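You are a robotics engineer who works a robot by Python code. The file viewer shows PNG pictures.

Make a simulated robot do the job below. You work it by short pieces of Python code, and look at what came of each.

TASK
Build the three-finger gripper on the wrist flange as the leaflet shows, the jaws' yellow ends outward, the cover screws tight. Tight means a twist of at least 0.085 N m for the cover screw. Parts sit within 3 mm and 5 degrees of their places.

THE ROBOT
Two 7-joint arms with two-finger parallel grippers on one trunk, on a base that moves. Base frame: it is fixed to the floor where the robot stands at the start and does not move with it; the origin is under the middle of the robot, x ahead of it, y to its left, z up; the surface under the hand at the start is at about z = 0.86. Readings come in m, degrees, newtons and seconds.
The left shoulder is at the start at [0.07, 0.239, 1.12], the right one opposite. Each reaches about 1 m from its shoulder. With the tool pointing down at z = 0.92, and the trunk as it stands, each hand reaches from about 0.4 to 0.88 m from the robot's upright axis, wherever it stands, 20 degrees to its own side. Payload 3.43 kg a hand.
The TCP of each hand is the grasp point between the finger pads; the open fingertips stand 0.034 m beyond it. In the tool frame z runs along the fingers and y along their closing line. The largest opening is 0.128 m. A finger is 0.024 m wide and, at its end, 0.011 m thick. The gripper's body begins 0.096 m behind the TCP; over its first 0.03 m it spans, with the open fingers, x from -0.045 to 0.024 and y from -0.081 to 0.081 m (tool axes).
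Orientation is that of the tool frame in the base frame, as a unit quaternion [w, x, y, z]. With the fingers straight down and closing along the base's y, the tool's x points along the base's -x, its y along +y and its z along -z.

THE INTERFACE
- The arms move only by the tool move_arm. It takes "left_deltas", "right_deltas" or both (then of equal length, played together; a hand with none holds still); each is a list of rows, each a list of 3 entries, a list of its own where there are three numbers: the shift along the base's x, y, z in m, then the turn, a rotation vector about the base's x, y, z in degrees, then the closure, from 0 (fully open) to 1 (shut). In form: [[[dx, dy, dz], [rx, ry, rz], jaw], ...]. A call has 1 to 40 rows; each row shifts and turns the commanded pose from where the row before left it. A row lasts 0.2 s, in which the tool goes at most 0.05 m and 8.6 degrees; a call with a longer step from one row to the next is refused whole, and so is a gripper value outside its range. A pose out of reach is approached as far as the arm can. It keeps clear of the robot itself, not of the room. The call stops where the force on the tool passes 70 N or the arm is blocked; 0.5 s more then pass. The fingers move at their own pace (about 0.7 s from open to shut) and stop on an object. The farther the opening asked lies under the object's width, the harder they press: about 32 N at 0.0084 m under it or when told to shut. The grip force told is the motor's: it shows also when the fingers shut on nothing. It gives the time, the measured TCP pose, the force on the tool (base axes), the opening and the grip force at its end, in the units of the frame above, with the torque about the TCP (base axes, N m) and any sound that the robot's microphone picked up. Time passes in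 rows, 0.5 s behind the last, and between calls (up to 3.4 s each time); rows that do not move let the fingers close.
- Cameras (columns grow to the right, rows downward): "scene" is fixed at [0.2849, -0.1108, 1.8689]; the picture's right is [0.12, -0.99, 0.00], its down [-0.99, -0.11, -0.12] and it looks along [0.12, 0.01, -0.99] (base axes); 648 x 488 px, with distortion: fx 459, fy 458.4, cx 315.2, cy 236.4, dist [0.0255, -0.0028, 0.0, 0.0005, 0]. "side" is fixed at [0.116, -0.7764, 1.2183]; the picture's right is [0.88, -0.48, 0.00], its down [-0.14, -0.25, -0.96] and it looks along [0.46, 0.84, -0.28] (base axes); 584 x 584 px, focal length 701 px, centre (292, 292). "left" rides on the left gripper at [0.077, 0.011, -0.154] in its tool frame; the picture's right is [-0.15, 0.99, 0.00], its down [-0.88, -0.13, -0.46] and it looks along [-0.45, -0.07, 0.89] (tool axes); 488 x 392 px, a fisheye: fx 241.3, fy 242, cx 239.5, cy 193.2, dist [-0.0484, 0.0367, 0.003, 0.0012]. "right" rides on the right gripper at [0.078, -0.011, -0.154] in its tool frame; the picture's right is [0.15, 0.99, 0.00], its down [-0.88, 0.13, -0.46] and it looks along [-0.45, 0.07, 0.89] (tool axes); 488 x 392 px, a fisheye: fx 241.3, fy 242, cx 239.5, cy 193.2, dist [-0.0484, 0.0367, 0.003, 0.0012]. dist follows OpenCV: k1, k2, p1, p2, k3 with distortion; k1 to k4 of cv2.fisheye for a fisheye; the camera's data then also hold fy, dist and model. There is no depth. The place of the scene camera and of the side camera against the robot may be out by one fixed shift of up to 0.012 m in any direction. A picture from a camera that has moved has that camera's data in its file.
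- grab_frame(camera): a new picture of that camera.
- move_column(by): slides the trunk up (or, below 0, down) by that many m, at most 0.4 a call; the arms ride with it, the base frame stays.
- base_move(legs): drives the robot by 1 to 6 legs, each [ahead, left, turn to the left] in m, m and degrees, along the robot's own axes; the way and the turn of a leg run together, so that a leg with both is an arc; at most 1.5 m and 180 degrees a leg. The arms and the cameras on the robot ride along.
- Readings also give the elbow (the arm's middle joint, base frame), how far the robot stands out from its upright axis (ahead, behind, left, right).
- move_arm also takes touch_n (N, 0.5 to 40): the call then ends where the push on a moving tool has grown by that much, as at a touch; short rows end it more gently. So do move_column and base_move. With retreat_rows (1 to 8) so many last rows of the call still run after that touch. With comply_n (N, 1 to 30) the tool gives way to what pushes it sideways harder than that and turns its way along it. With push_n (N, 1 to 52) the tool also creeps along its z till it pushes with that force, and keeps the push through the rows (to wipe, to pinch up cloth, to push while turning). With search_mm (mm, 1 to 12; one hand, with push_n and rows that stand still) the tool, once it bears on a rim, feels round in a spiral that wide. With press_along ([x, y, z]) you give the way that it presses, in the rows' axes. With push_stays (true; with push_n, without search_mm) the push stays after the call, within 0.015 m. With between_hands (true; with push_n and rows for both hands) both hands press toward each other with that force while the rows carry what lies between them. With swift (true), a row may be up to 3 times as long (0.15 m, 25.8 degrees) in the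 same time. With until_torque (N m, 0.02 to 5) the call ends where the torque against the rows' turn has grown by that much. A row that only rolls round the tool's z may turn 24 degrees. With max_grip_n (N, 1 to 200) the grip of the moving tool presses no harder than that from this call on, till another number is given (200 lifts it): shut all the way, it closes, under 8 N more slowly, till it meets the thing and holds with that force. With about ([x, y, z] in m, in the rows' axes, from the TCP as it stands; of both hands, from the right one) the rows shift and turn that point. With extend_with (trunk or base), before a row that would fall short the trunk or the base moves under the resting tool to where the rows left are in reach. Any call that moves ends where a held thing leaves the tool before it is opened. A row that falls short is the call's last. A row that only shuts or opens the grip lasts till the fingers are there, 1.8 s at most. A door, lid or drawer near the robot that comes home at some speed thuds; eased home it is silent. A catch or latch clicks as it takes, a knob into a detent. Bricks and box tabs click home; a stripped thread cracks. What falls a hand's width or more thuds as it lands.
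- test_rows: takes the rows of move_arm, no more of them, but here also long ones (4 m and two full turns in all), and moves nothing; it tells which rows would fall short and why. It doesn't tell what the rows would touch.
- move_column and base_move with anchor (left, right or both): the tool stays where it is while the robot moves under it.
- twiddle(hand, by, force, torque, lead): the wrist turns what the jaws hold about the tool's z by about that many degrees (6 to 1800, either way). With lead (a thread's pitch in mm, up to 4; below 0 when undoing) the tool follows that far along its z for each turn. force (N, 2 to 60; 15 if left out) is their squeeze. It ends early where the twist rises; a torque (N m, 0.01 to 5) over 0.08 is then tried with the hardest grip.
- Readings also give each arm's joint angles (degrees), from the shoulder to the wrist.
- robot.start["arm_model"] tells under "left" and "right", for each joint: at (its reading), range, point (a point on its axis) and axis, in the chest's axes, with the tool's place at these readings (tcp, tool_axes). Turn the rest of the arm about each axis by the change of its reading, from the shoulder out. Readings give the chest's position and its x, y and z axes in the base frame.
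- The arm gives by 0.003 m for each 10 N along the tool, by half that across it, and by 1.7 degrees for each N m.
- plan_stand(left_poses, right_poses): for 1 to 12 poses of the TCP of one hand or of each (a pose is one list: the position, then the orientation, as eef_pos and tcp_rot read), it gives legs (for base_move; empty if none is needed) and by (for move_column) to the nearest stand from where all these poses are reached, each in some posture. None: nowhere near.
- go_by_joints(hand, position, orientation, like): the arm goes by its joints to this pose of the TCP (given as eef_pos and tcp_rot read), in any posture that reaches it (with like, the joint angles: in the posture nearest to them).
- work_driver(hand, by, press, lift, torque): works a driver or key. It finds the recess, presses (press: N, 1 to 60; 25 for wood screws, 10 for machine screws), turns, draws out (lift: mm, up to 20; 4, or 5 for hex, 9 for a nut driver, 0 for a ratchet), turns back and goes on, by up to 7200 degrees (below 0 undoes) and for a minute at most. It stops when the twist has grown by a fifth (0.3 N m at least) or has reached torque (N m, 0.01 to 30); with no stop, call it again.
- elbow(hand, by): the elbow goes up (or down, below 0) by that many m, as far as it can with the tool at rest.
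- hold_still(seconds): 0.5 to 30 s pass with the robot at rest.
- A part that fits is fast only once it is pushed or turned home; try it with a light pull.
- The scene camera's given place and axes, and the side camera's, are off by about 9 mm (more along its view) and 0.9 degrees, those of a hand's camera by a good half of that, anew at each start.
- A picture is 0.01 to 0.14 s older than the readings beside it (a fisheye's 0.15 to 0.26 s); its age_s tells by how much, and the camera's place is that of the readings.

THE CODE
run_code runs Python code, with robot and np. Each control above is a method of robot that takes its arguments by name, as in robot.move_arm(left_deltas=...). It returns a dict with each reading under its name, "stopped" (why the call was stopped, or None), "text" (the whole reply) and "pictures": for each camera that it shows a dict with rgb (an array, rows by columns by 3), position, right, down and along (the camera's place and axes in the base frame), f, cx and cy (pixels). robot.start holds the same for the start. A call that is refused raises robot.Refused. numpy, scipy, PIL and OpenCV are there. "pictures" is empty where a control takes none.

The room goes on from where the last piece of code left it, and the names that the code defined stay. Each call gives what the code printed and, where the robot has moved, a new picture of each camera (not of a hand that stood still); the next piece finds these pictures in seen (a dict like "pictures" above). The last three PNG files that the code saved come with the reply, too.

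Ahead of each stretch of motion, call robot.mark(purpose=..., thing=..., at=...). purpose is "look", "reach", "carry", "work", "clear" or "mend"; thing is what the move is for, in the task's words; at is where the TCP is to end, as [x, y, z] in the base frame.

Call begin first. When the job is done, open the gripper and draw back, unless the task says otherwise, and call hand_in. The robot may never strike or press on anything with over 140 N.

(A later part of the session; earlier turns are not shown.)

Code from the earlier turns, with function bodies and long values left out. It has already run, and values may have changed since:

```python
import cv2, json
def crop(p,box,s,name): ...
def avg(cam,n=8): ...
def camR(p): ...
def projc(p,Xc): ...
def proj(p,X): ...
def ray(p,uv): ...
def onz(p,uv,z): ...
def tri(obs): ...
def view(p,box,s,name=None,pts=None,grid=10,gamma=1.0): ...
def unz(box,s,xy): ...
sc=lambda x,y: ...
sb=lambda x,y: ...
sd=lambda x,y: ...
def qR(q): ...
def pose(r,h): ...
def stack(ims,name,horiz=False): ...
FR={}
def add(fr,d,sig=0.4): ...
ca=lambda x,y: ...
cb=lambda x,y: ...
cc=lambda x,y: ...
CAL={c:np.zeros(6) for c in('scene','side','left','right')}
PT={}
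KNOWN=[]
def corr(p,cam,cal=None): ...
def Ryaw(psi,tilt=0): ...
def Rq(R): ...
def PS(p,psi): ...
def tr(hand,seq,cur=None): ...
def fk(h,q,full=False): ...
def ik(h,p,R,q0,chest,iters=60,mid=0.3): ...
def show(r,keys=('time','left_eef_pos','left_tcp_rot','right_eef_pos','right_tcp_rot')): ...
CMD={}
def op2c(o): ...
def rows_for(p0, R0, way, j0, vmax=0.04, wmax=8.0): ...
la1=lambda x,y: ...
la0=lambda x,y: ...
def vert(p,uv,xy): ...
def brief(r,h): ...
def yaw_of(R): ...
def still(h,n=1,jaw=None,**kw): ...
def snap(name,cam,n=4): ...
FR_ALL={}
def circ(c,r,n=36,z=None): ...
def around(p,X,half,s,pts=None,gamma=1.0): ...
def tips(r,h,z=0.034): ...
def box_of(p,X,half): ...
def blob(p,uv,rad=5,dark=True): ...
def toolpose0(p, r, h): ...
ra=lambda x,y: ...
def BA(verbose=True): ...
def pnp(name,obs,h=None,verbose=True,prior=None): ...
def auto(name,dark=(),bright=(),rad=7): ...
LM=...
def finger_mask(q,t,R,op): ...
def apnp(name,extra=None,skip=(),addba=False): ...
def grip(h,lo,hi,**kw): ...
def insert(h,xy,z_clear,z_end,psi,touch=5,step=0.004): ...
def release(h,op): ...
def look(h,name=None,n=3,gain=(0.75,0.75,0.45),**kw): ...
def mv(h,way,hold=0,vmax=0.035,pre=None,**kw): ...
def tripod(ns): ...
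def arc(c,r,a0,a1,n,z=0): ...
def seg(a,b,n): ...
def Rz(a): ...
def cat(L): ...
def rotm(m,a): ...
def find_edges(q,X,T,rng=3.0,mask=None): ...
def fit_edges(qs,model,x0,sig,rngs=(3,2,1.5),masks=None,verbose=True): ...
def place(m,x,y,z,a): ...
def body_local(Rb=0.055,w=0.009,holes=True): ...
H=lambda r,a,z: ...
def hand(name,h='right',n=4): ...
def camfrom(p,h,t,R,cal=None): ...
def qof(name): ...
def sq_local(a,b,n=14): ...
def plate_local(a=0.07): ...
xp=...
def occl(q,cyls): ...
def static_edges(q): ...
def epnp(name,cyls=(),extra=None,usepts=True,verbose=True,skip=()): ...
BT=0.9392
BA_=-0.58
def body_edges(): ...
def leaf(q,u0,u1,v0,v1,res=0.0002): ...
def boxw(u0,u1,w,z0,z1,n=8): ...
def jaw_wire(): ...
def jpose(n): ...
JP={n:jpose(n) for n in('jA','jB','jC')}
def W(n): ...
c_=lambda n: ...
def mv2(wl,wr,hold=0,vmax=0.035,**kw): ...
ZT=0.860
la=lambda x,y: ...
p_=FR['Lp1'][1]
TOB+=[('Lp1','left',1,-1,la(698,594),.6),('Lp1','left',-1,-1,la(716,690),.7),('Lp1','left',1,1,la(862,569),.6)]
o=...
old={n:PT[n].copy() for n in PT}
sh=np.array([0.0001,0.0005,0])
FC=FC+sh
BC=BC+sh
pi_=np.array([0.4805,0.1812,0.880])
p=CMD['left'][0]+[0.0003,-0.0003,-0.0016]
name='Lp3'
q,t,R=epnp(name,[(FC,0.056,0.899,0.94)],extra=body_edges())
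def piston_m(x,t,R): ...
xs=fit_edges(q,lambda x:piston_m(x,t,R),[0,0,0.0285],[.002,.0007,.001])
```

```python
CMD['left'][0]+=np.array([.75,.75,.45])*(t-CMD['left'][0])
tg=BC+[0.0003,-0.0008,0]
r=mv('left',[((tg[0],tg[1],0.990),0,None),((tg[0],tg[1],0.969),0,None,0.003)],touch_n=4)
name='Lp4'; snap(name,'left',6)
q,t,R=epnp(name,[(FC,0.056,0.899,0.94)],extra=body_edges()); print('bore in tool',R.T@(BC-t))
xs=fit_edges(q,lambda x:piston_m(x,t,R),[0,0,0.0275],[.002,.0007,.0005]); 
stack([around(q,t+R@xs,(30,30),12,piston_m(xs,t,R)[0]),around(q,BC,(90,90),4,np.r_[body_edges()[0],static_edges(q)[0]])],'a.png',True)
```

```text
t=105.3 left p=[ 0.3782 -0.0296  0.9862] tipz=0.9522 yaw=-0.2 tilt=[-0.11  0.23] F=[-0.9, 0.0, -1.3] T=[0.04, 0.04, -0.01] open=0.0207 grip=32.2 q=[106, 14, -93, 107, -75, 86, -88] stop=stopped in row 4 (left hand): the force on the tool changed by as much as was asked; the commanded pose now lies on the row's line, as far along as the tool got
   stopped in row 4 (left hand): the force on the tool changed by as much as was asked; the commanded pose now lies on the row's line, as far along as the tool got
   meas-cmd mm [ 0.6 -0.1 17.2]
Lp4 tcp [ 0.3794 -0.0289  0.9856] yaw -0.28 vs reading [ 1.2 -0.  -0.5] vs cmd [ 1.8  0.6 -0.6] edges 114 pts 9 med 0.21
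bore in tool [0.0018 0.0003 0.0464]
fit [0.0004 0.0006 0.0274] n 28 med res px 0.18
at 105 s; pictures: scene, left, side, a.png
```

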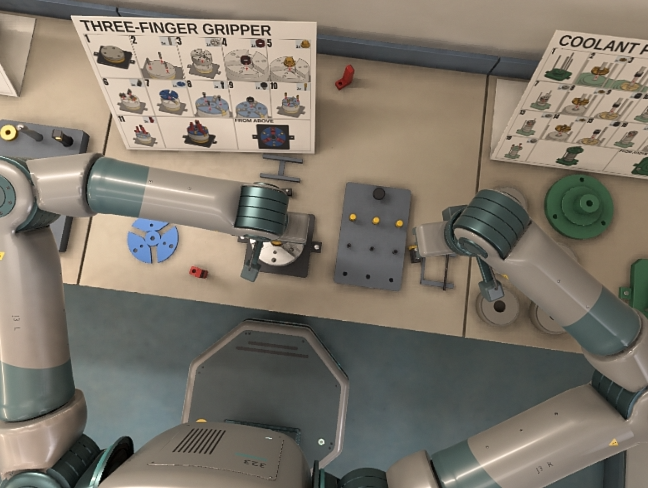

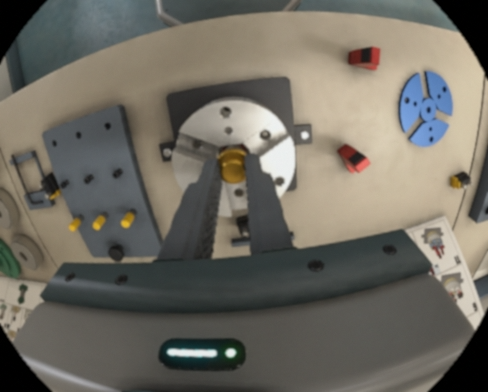

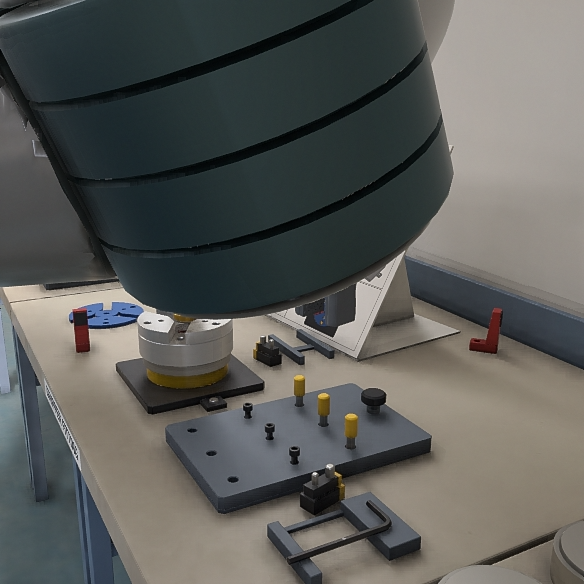

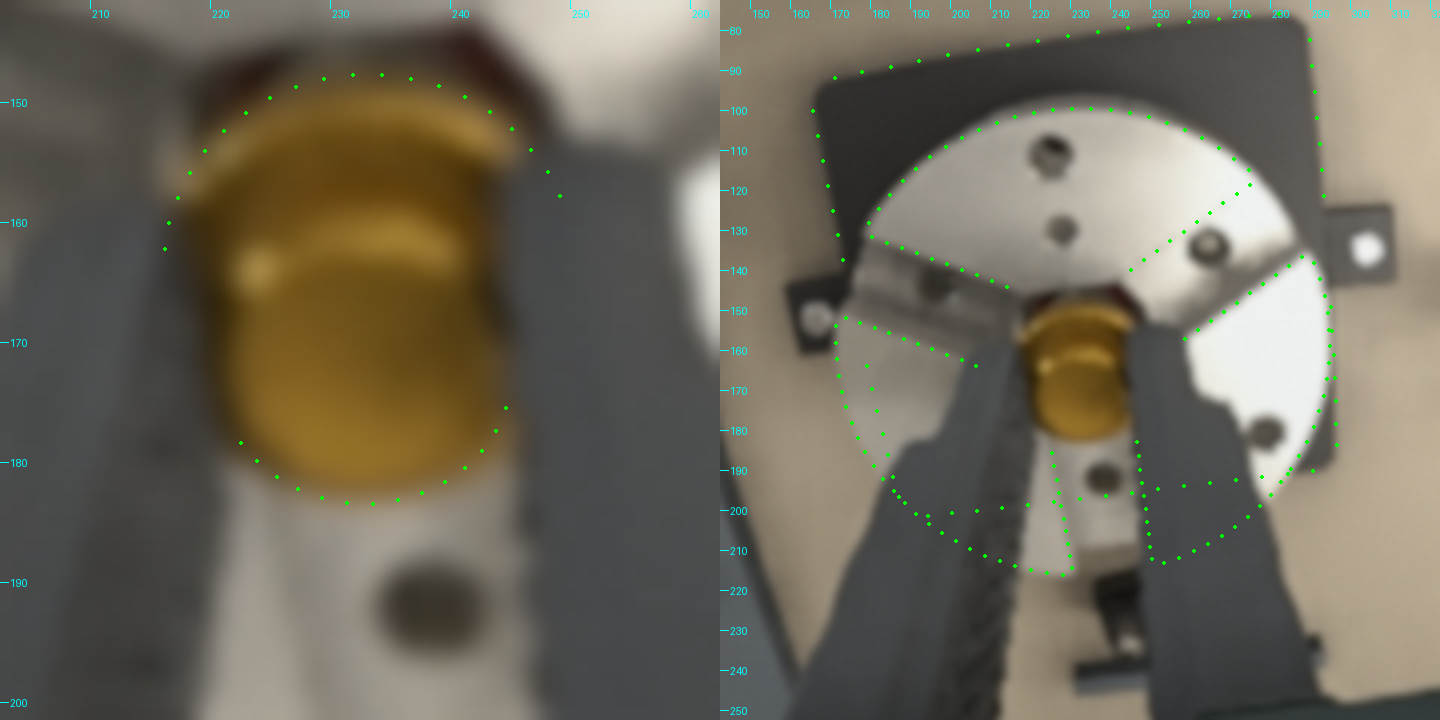

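```python
p=CMD['left'][0]+[-0.0014,-0.0003,0.0003]
r=mv('left',[(p,0,None),(p,0,None),((p[0],p[1],0.969),0,None,0.003)],touch_n=5)
name='Lp5'; snap(name,'left',6)
q,t,R=epnp(name,[(FC,0.056,0.899,0.94)],extra=body_edges()); print('bore in tool',R.T@(BC-t))
xs=fit_edges(q,lambda x:piston_m(x,t,R),[0,0,0.0275],[.002,.0007,.0005]); 
stack([around(q,t+R@xs,(30,30),12,piston_m(xs,t,R)[0]),around(q,BC,(90,90),4,np.r_[body_edges()[0],static_edges(q)[0]])],'a.png',True)
```

```text
t=107.7 left p=[ 0.3755 -0.0293  0.9744] tipz=0.9404 yaw=-0.2 tilt=[-0.11 -0.11] F=[0.6, -0.1, -0.2] T=[-0.01, 0.01, -0.02] open=0.0207 grip=31.7 q=[105, 14, -94, 108, -76, 86, -87] stop=stopped in row 8 (left hand): the force on the tool changed by as much as was asked; the commanded pose now lies on the row's line, as far along as the tool got
   stopped in row 8 (left hand): the force on the tool changed by as much as was asked; the commanded pose now lies on the row's line, as far along as the tool got
   meas-cmd mm [-0.7  0.5  5.4]
Lp5 tcp [ 0.3772 -0.0286  0.974 ] yaw -0.28 vs reading [ 1.  -0.1 -0.2] vs cmd [ 1.   1.2 -0.4] edges 111 pts 9 med 0.17
bore in tool [-0.0002 -0.      0.0348]
fit [0.0002 0.0008 0.0277] n 18 med res px 0.28
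at 108 s; pictures: scene, left, side, a.png
```

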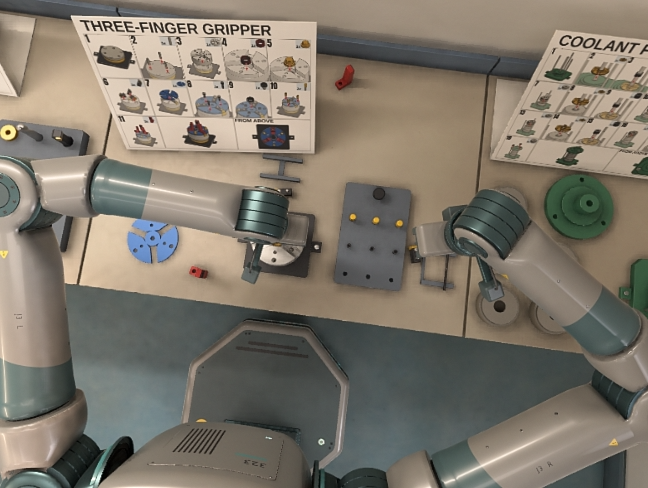

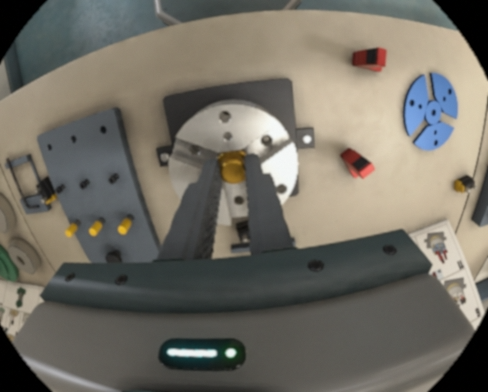

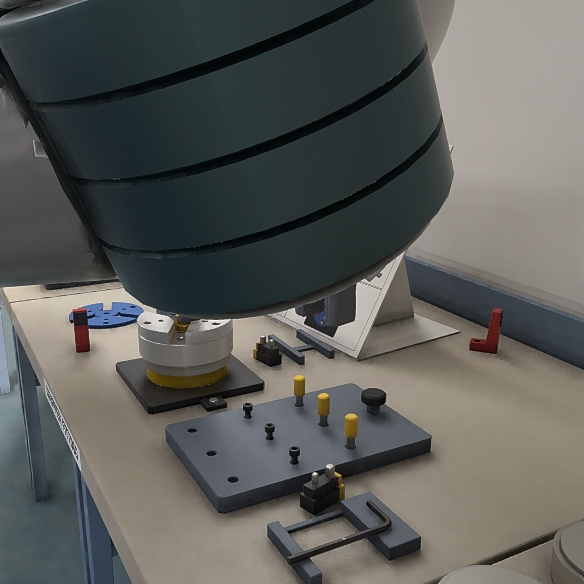

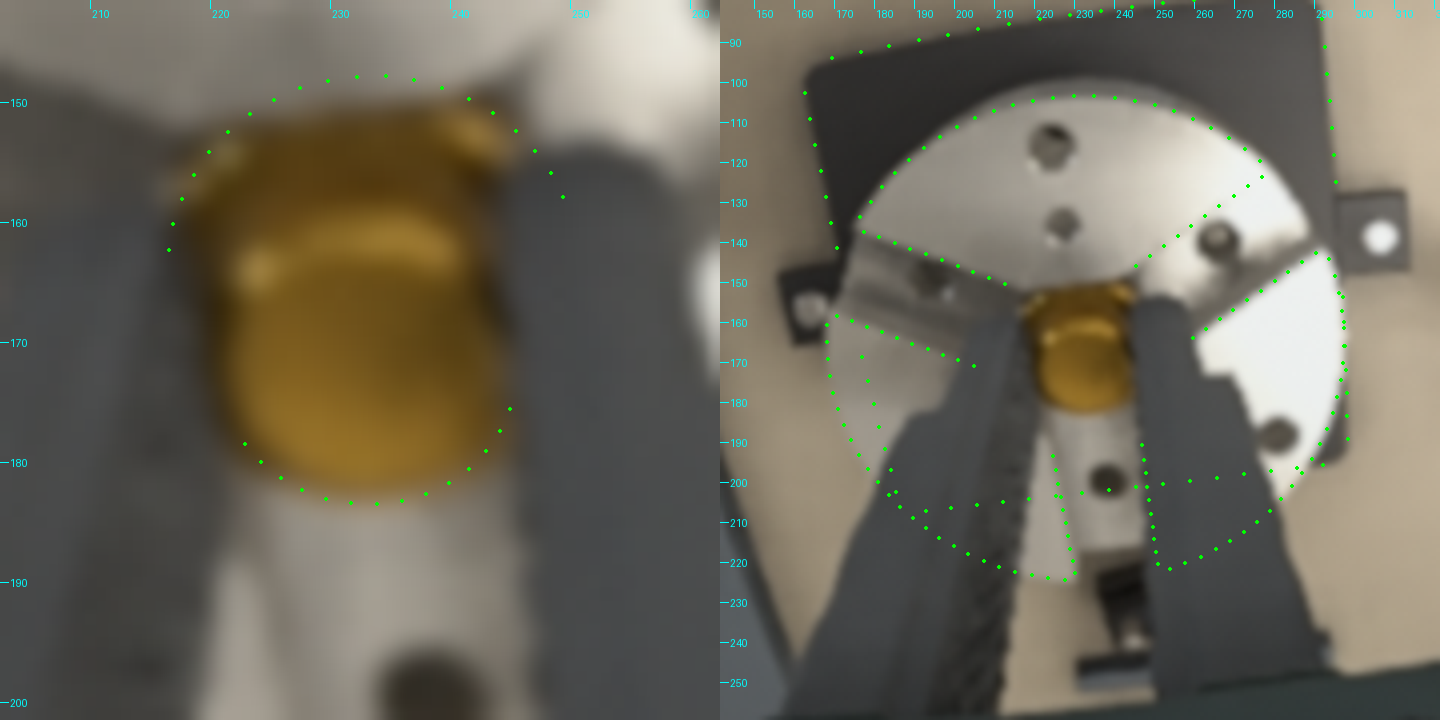

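```python
robot.mark(purpose='clear',thing='piston',at=[0.377,-0.029,0.974])
r=release('left',0.03)
name='Lp6'; snap(name,'left',6)
q,t,R=epnp(name,[(FC,0.056,0.899,0.94)],extra=body_edges())
xs=fit_edges(q,lambda x:arc(x[:2],0.0103,-80,80,20,x[2]-0.0007),[BC[0],BC[1],0.937],[.0005,.001,.004],rngs=(4,2))
Sc=snap('S26','side',3)
stack([around(q,BC,(30,30),12,circ(xs,0.0103,20)),around(Sc,BC,(30,30),12,circ(xs,0.0103,20))],'a.png',True)
```

```text
t=108.2 left p=[ 0.3754 -0.0294  0.9745] tipz=0.9405 yaw=-0.2 tilt=[-0.11  0.  ] F=[0.3, -0.4, 0.7] T=[-0.02, -0.03, 0.03] open=0.0298 grip=0.0 q=[105, 14, -94, 108, -76, 86, -87] stop=None
Lp6 tcp [ 0.3771 -0.0286  0.974 ] yaw -0.27 vs reading [ 1.  -0.1 -0.3] vs cmd [ 0.9  1.2 -0.4] edges 115 pts 9 med 0.18
fit [ 0.3775 -0.0294  0.9397] n 19 med res px 0.15
at 108 s; pictures: scene, left, side, a.png
```

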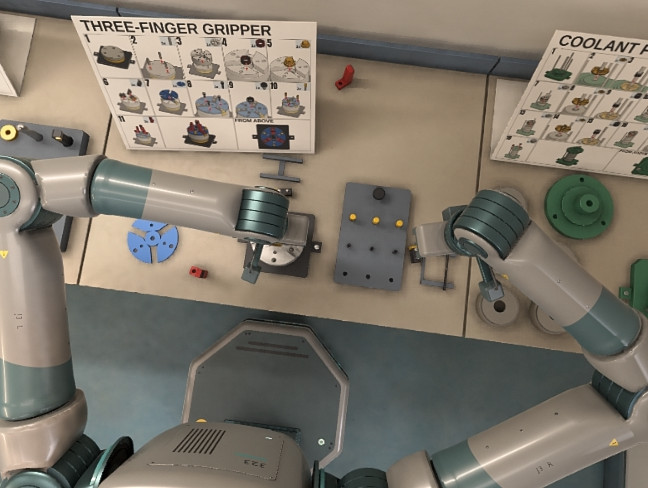

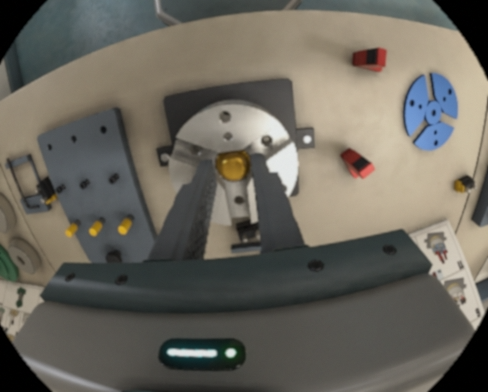

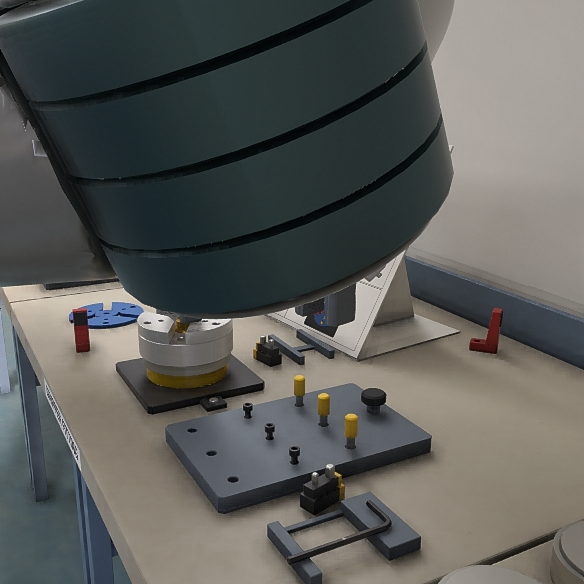

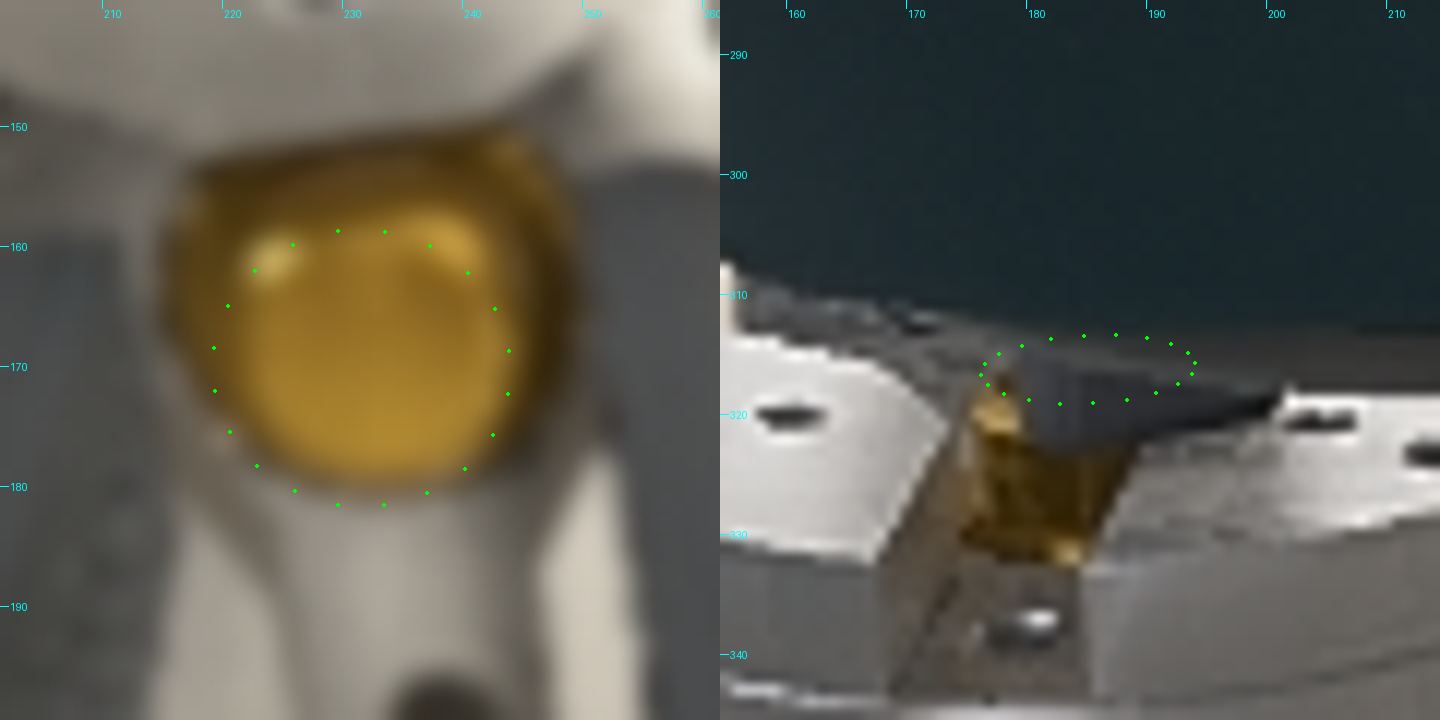

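```python
def jc(n,u=-0.009):
    x,y,z,a=JP[n]; return np.array([x+u*np.cos(np.radians(a)),y+u*np.sin(np.radians(a))])
JP={n:jpose(n) for n in('jA','jB','jC')}
for n in JP: JP[n][2]=0.860
b=jc('jB'); c=jc('jC'); p=CMD['left'][0]
robot.mark(purpose='reach',thing='jaws (right hand first; the left hand clears to the far-left jaw)',at=[float(b[0]),float(b[1]),0.911])
r=mv2([(p+[0,0,0.025],0,None),((0.39,0.04,1.02),20,op2c(0.026)),((0.455,0.30,1.0),95,op2c(0.024)),((c[0],c[1],0.965),JP['jC'][3]+180,None),((c[0],c[1],0.94),JP['jC'][3]+180,None,0.015)],
      [((b[0],b[1],0.97),JP['jB'][3],None,0.02),((b[0],b[1],0.936),JP['jB'][3],None,0.012)],hold=1)
del LM['f1_h']
def jaw_wire():
    return cat([boxw(-0.026,0.009,0.0086,0,0.0135),boxw(-0.0245,0.008,0.0062,0.0135,0.022),arc((0,0),0.004,0,330,12,0.032),arc((-0.018,0),0.003,0,330,12,0.032)])
def jaw_fit_model():
    return cat([arc((0,0),0.0038,0,330,12,0.0315),arc((-0.018,0),0.0028,0,315,8,0.0315)])
q,t,R=look('right',n=5); ql,tl,Rl=look('left',n=6)
stack([around(q,np.r_[b,0.875],(30,35),10,place(jaw_wire(),*JP['jB'])[0],gamma=0.6),around(ql,np.r_[c,0.875],(30,35),10,place(jaw_wire(),*JP['jC'])[0],gamma=0.6)],'a.png',True)
```

```text
t=113.2 left p=[0.4711 0.3486 0.9383] tipz=0.9043 yaw=101.9 tilt=[0.07 0.09] F=[-0.1, 0.4, 0.7] T=[0.0, 0.01, 0.0] open=0.0246 grip=0.1 q=[108, 55, -108, 103, -80, 85, -32] stop=None
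   meas-cmd mm [ 0.9 -0.5 -1.7]
t=113.2 right p=[ 0.386  -0.324   0.9346] tipz=0.9006 yaw=14.2 tilt=[0.1  0.13] F=[0.3, 0.6, 0.6] T=[0.02, 0.01, -0.01] open=0.0221 grip=0.1 q=[96, 61, -90, 120, -84, 93, -135] stop=None
   meas-cmd mm [ 0.4  0.8 -1.4]
Rt113.2 true tcp [ 0.3866 -0.3241  0.9353] yaw 14.39 vs cmd mm [ 1.   0.7 -0.7] res {'tabR': [0.2, 0.1], 'th1': [-0.1, -0.1], 'th2': [-0.1, 0.1], 'th3': [0.1, -0.0]}
Lt113.2 true tcp [0.4711 0.3501 0.9374] yaw 101.86 vs cmd mm [ 0.9  1.  -2.6] res {'cover': [0.1, -0.0], 'cv_far': [0.2, 0.2], 'cv_R': [-0.2, 0.2], 'cv_L': [-0.3, -0.1], 'cs_far': [0.0, -0.2]}
at 113 s; pictures: scene, right, left, side, a.png
```

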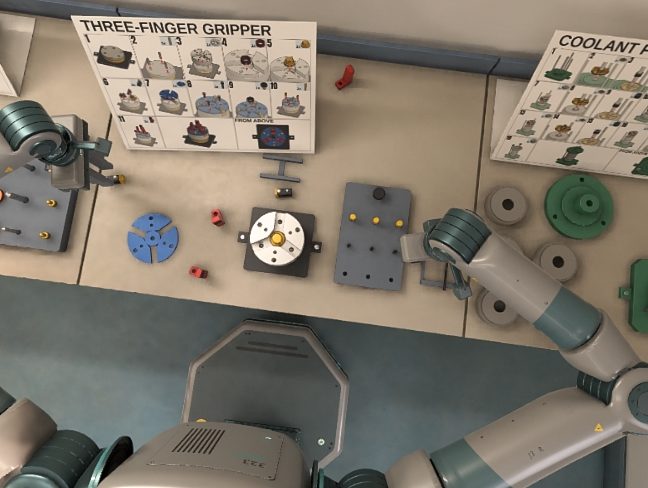

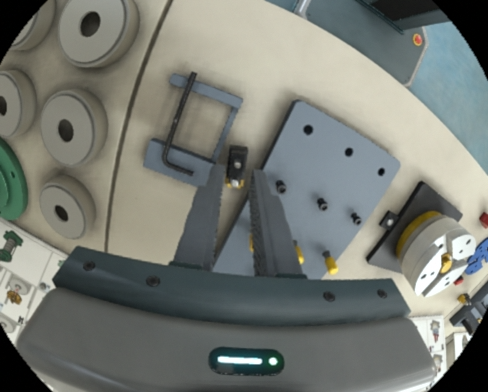

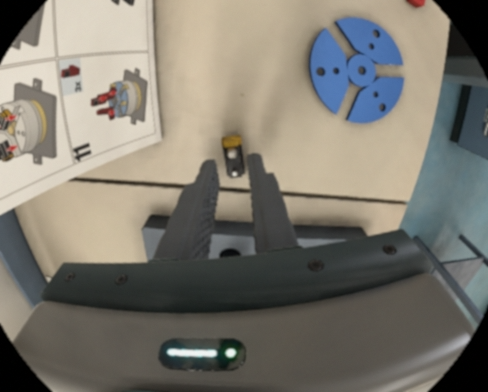

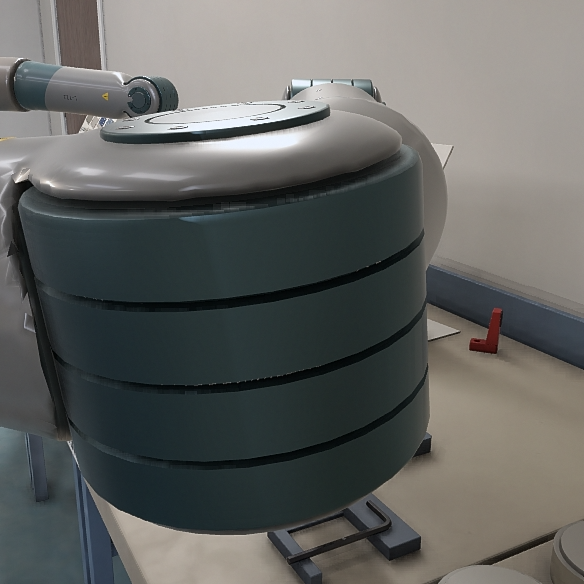

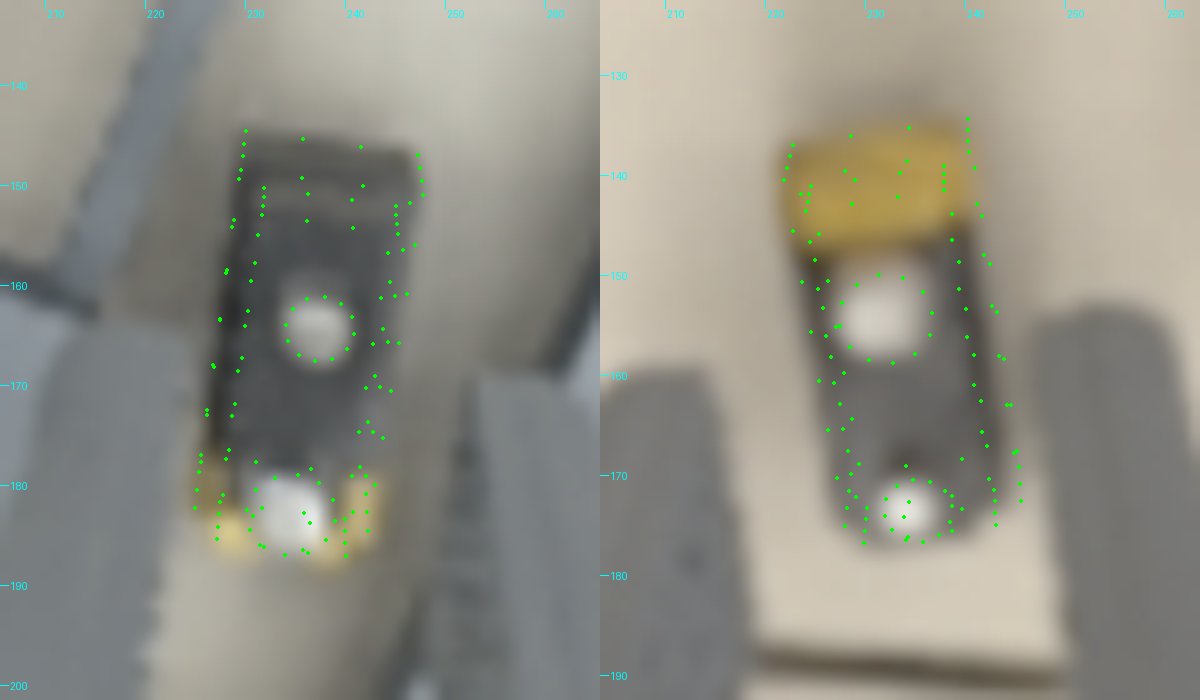

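```python
r=mv('right',[((b[0],b[1],0.9105),JP['jB'][3],None,0.005)],touch_n=4)
q,t,R=look('right',n=3); print(R.T@(np.r_[b,0.882]-t))
```

```text
t=114.9 right p=[ 0.3847 -0.3251  0.9124] tipz=0.8784 yaw=14.2 tilt=[0.1  0.13] F=[0.0, -0.8, 1.4] T=[-0.01, 0.01, -0.02] open=0.0221 grip=0.0 q=[94, 61, -90, 121, -87, 92, -135] stop=None
   meas-cmd mm [-0.9 -0.3  1.9]
Rt114.9 true tcp [ 0.3845 -0.3236  0.9128] yaw 14.28 vs cmd mm [-1.1  1.2  2.3] res {'tabR': [0.1, 0.3], 'th1': [0.0, 0.0], 'th2': [-0.1, -0.0], 'th3': [0.1, -0.2]}
[-0.0008 -0.0016  0.0308]
at 115 s; pictures: scene, right, side
```

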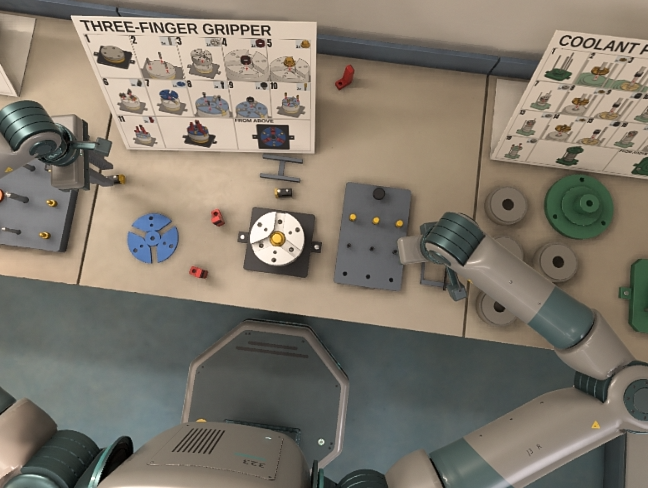

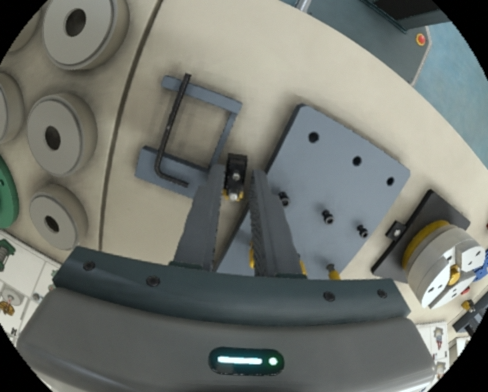

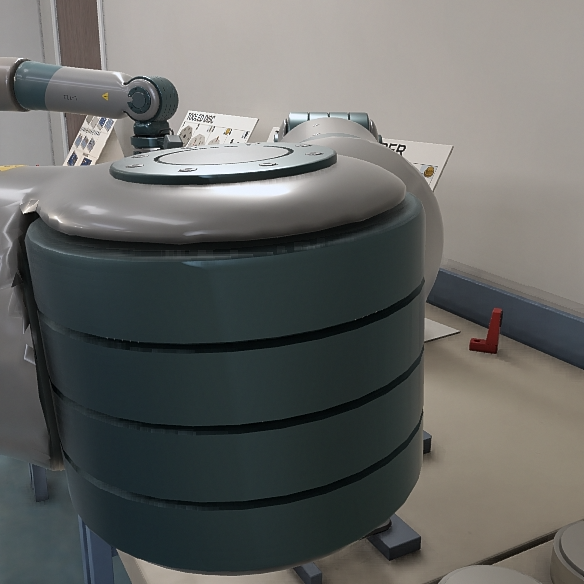

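```python
p=CMD['right'][0]+[0.0003,-0.0005,-0.0012]
r=mv('right',[(p,JP['jB'][3],None)])
r=grip('right',0.009,0.0145)
q,t,R=look('right',n=3); print(R.T@(np.r_[b,0.882]-t))
jin=R.T@(np.r_[JP['jB'][:3]]-t); jin[1]=0; print('big pin base in tool',jin)
RJ=0.0458; SF=BT-0.014
def slot(k,r_): a=np.radians(BA_+120*k); return np.array([BC[0]+r_*np.cos(a),BC[1]+r_*np.sin(a)])
psi=BA_; tg=np.r_[slot(0,RJ),SF]-Ryaw(psi)@jin; print(tg)
robot.mark(purpose='carry',thing='first jaw into the far slot of the gripper body',at=[float(a) for a in tg])
r=mv('right',[(p+[0,0,0.03],14.4,None,0.015),(p+[0.002,0.025,0.08],12,None),((0.405,-0.17,1.02),4,None),((tg[0],tg[1]-0.025,1.025),0,None),((tg[0],tg[1],1.016),psi,None,0.02),((tg[0],tg[1],tg[2]+0.021),psi,None,0.01)],hold=1)
name='Rj1'; snap(name,'right',5)
q,t,R=epnp(name,[(FC,0.056,0.899,0.94)],extra=body_edges())
jb=t+R@jin
xj=fit_edges(q,lambda x:place(jaw_fit_model(),*x),[*jb,yaw_of(R)],[.002,.002,.0004,0.3],rngs=(2.5,1.5))
print('jaw - target',np.round((xj[:2]-slot(0,RJ))*1e3,1),xj[2]-SF)
Sc=snap('S27','side',3)
stack([around(q,jb,(40,45),8,np.r_[place(jaw_wire(),*xj)[0],body_edges()[0]],gamma=0.7),around(Sc,jb,(40,35),10,place(jaw_wire(),*xj)[0],gamma=0.7)],'a.png',True)
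```

```text
t=115.5 right p=[ 0.3865 -0.3259  0.9111] tipz=0.8771 yaw=14.2 tilt=[0.1  0.13] F=[0.6, -0.7, 0.2] T=[0.02, 0.01, 0.0] open=0.0221 grip=0.0 q=[94, 61, -90, 120, -87, 92, -135] stop=None
   meas-cmd mm [ 1.5 -1.5  0.8]
t=116.1 right p=[ 0.3863 -0.3259  0.9114] tipz=0.8774 yaw=14.2 tilt=[0.1  0.13] F=[-0.5, -0.1, 0.5] T=[0.03, -0.02, 0.0] open=0.0111 grip=31.6 q=[94, 61, -90, 120, -87, 92, -135] stop=None
Rt116.1 true tcp [ 0.3855 -0.3253  0.9116] yaw 14.3 vs cmd mm [ 0.5 -0.9  1.3] res {'tabR': [0.2, 0.0], 'th1': [-0.1, -0.1], 'th2': [-0.2, 0.1], 'th3': [0.2, -0.0]}
[-0.0003  0.0003  0.0296]
big pin base in tool [-0.0094  0.      0.0516]
[ 0.4137 -0.0291  0.9768]
t=120.6 right p=[ 0.4134 -0.0301  0.9989] tipz=0.9649 yaw=-0.7 tilt=[0. 0.] F=[0.2, -0.5, -2.0] T=[0.02, 0.0, 0.0] open=0.0111 grip=31.8 q=[103, 21, -89, 106, -77, 92, -94] stop=None
   meas-cmd mm [-0.3 -1.   1.1]
Rj1 tcp [ 0.4144 -0.0289  0.9991] yaw -0.63 vs reading [0.5 0.6 0.1] vs cmd [0.7 0.2 1.3] edges 129 pts 9 med 0.15
fit [ 0.4242 -0.0291  0.9475 -0.6738] n 16 med res px 0.24
jaw - target [1.1 0.1] 0.022335000635597124
at 121 s; pictures: scene, right, side, a.png
```

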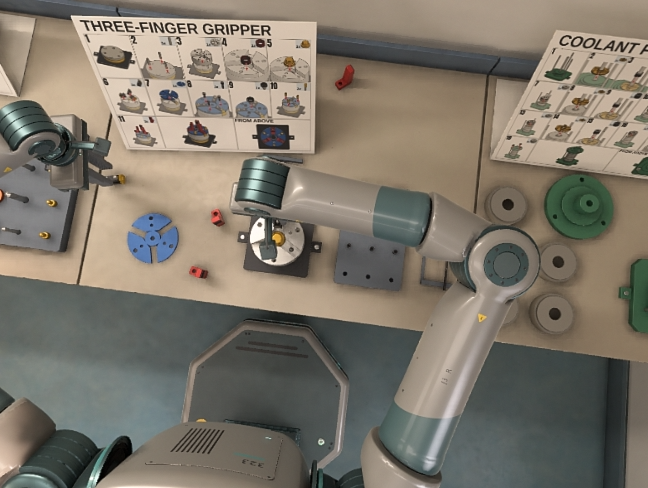

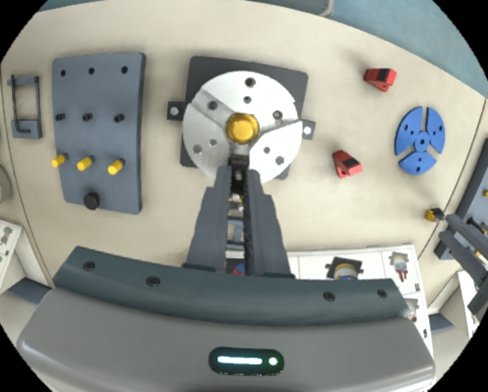

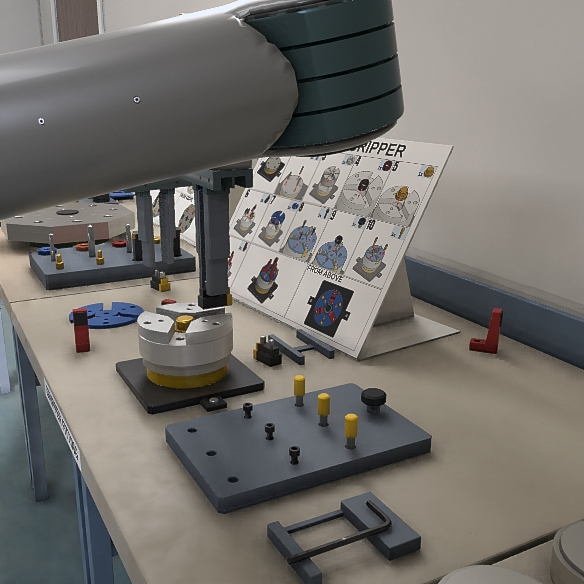

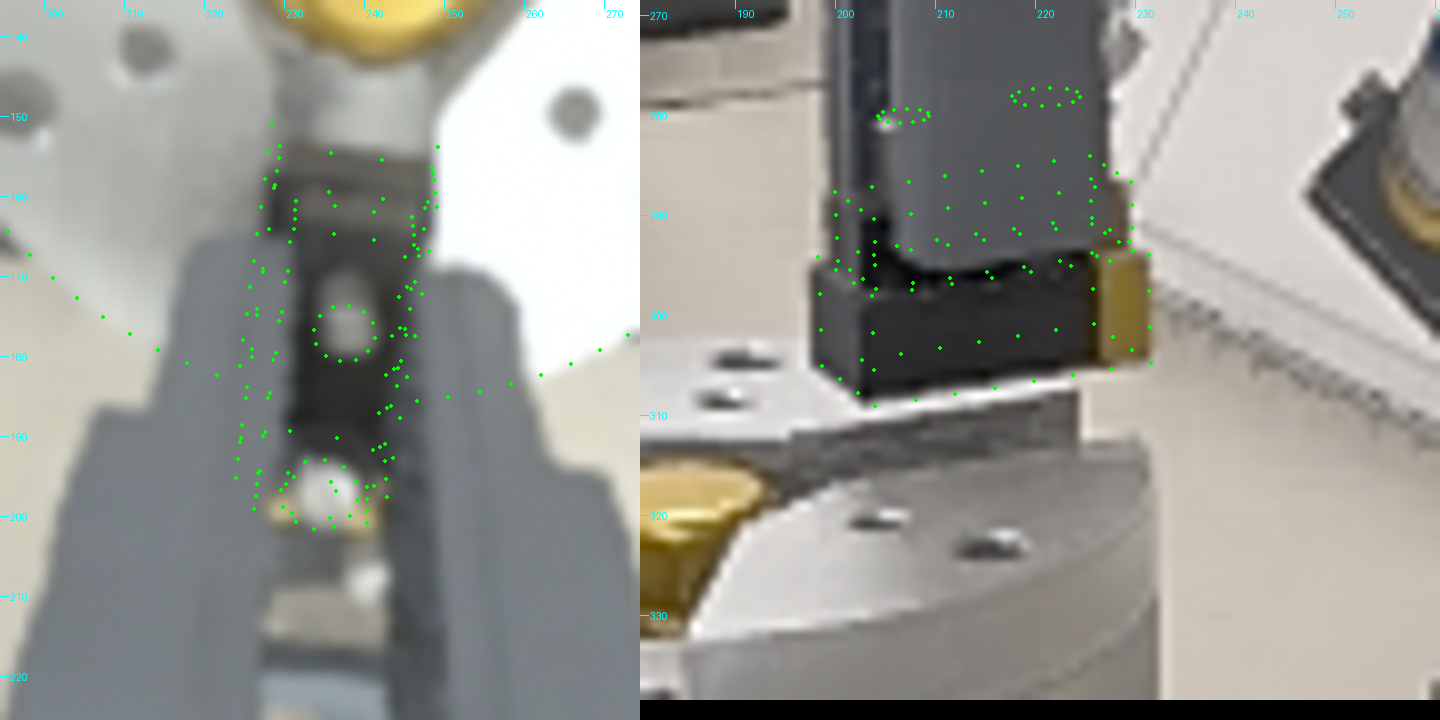

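```python
p=CMD['right'][0]+[-0.0003,0,0]
r=mv('right',[((p[0],p[1],tg[2]-0.004),psi,None,0.004)],touch_n=6)
name='Rj2'; snap(name,'right',5)
q,t,R=epnp(name,[(FC,0.056,0.899,0.94)],extra=body_edges())
jb=t+R@jin; print('jaw - target',np.round((jb[:2]-slot(0,RJ))*1e3,1),jb[2]-SF)
Sc=snap('S28','side',3)
stack([around(q,jb,(40,45),8,np.r_[place(jaw_wire(),*jb,yaw_of(R))[0],body_edges()[0]],gamma=0.7),around(Sc,jb+[0,0,0.01],(40,35),10,place(jaw_wire(),*jb,yaw_of(R))[0],gamma=0.7)],'a.png',True)
```

```text
t=122.8 right p=[ 0.4132 -0.0298  0.978 ] tipz=0.9440 yaw=-0.7 tilt=[0. 0.] F=[-1.3, 0.8, 0.3] T=[0.04, 0.02, 0.01] open=0.0111 grip=31.8 q=[101, 21, -90, 107, -79, 91, -94] stop=stopped in row 7 (right hand): the force on the tool changed by as much as was asked; the commanded pose now lies on the row's line, as far along as the tool got
   stopped in row 7 (right hand): the force on the tool changed by as much as was asked; the commanded pose now lies on the row's line, as far along as the tool got
   meas-cmd mm [-0.2 -0.7  5.2]
Rj2 tcp [ 0.4126 -0.0297  0.9777] yaw -0.59 vs reading [-0.2 -0.7 -0.9] vs cmd [-0.8 -0.6 -0.3] edges 120 pts 9 med 0.17
jaw - target [-1.2 -0.7] 0.0008831672677499514
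at 123 s; pictures: scene, right, side, a.png
```

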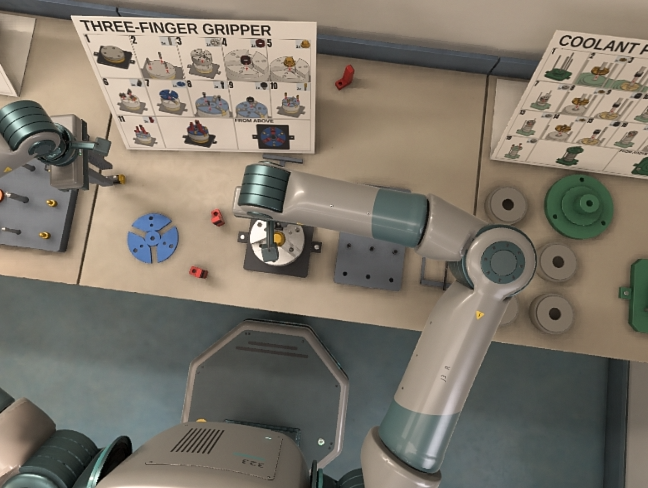

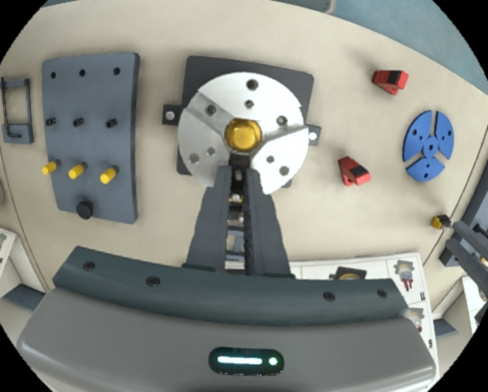

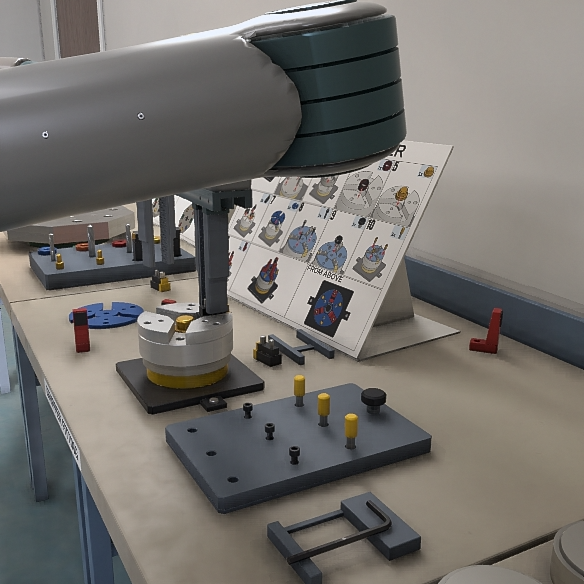

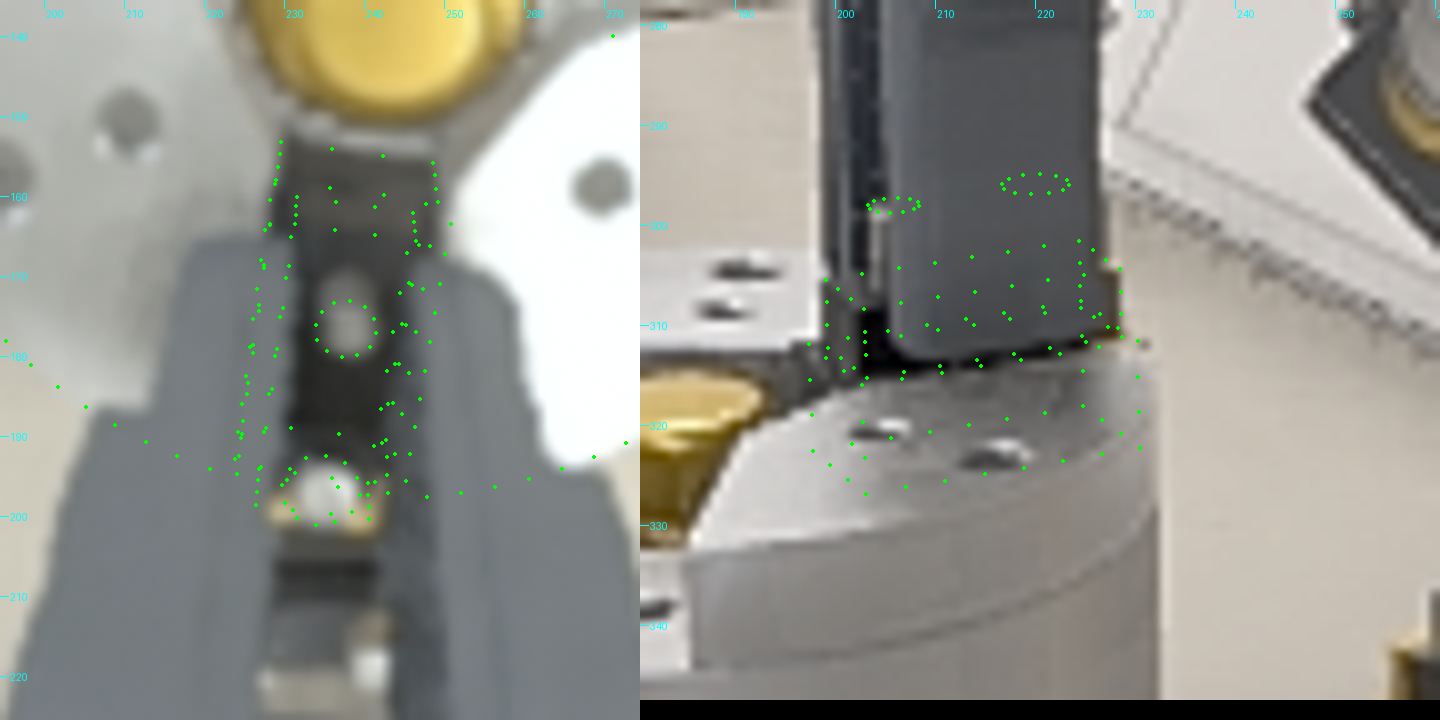

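```python
p=CMD['right'][0]+[0.0008,0.0006,0]
r=mv('right',[(p,psi,None)])
robot.mark(purpose='clear',thing='first jaw',at=[float(p[0]),float(p[1]),1.0])
release('right',0.024)
a=jc('jA'); pa=JP['jA'][3]-180
robot.mark(purpose='reach',thing='second jaw',at=[float(a[0]),float(a[1]),0.91])
r=mv('right',[(p+[0,0,0.022],psi,None,0.015),(p+[0.02,0,0.03],-20,None),((a[0]-0.006,a[1],1.0),pa+12,None),((a[0],a[1],0.975),pa,None),((a[0],a[1],0.936),pa,None,0.015)],hold=1)
name='Rj3'; snap(name,'right',5)
q,t,R=epnp(name,[(FC,0.056,0.899,0.96)],extra=body_edges())
CMD['right'][0]+=np.array([.75,.75,.45])*(t-CMD['right'][0])
J0=[*slot(0,RJ),SF,BA_]; Sc=snap('S29','side',3)
stack([around(q,np.r_[a,0.875],(30,35),9,place(jaw_wire(),*JP['jA'])[0],gamma=0.6),around(q,np.r_[slot(0,.036),0.945],(40,35),9,place(jaw_wire(),*J0)[0],gamma=0.7)],'a.png',True)
around(Sc,np.r_[slot(0,.036),0.945],(40,35),10,place(jaw_wire(),*J0)[0],gamma=0.7).save('b.png')
```

```text
t=123.4 right p=[ 0.413  -0.0291  0.9774] tipz=0.9434 yaw=-0.7 tilt=[-0.11  0.12] F=[-1.6, -0.8, 0.0] T=[-0.08, 0.07, -0.03] open=0.0111 grip=32.0 q=[101, 21, -90, 107, -79, 91, -94] stop=None
   meas-cmd mm [-1.2 -0.6 -0.6]
t=124.0 right p=[ 0.4138 -0.0293  0.9779] tipz=0.9439 yaw=-0.8 tilt=[0.23 0.23] F=[-0.1, -0.4, -1.1] T=[-0.01, 0.02, -0.03] open=0.0241 grip=0.1 q=[101, 21, -89, 106, -79, 91, -94] stop=None
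t=127.9 right p=[ 0.4857 -0.0253  0.9351] tipz=0.9011 yaw=-80.3 tilt=[-0.25  0.06] F=[0.6, 0.0, 0.0] T=[-0.01, 0.04, -0.01] open=0.0241 grip=0.0 q=[101, 18, -98, 93, -80, 85, -25] stop=None
   meas-cmd mm [-0.8 -1.8 -0.9]
Rj3 tcp [ 0.4857 -0.024   0.936 ] yaw -80.37 vs reading [-0.2  0.8  0.8] vs cmd [-0.8 -0.5  0. ] edges 153 pts 1 med 0.17
at 128 s; pictures: scene, right, side, a.png, b.png
```

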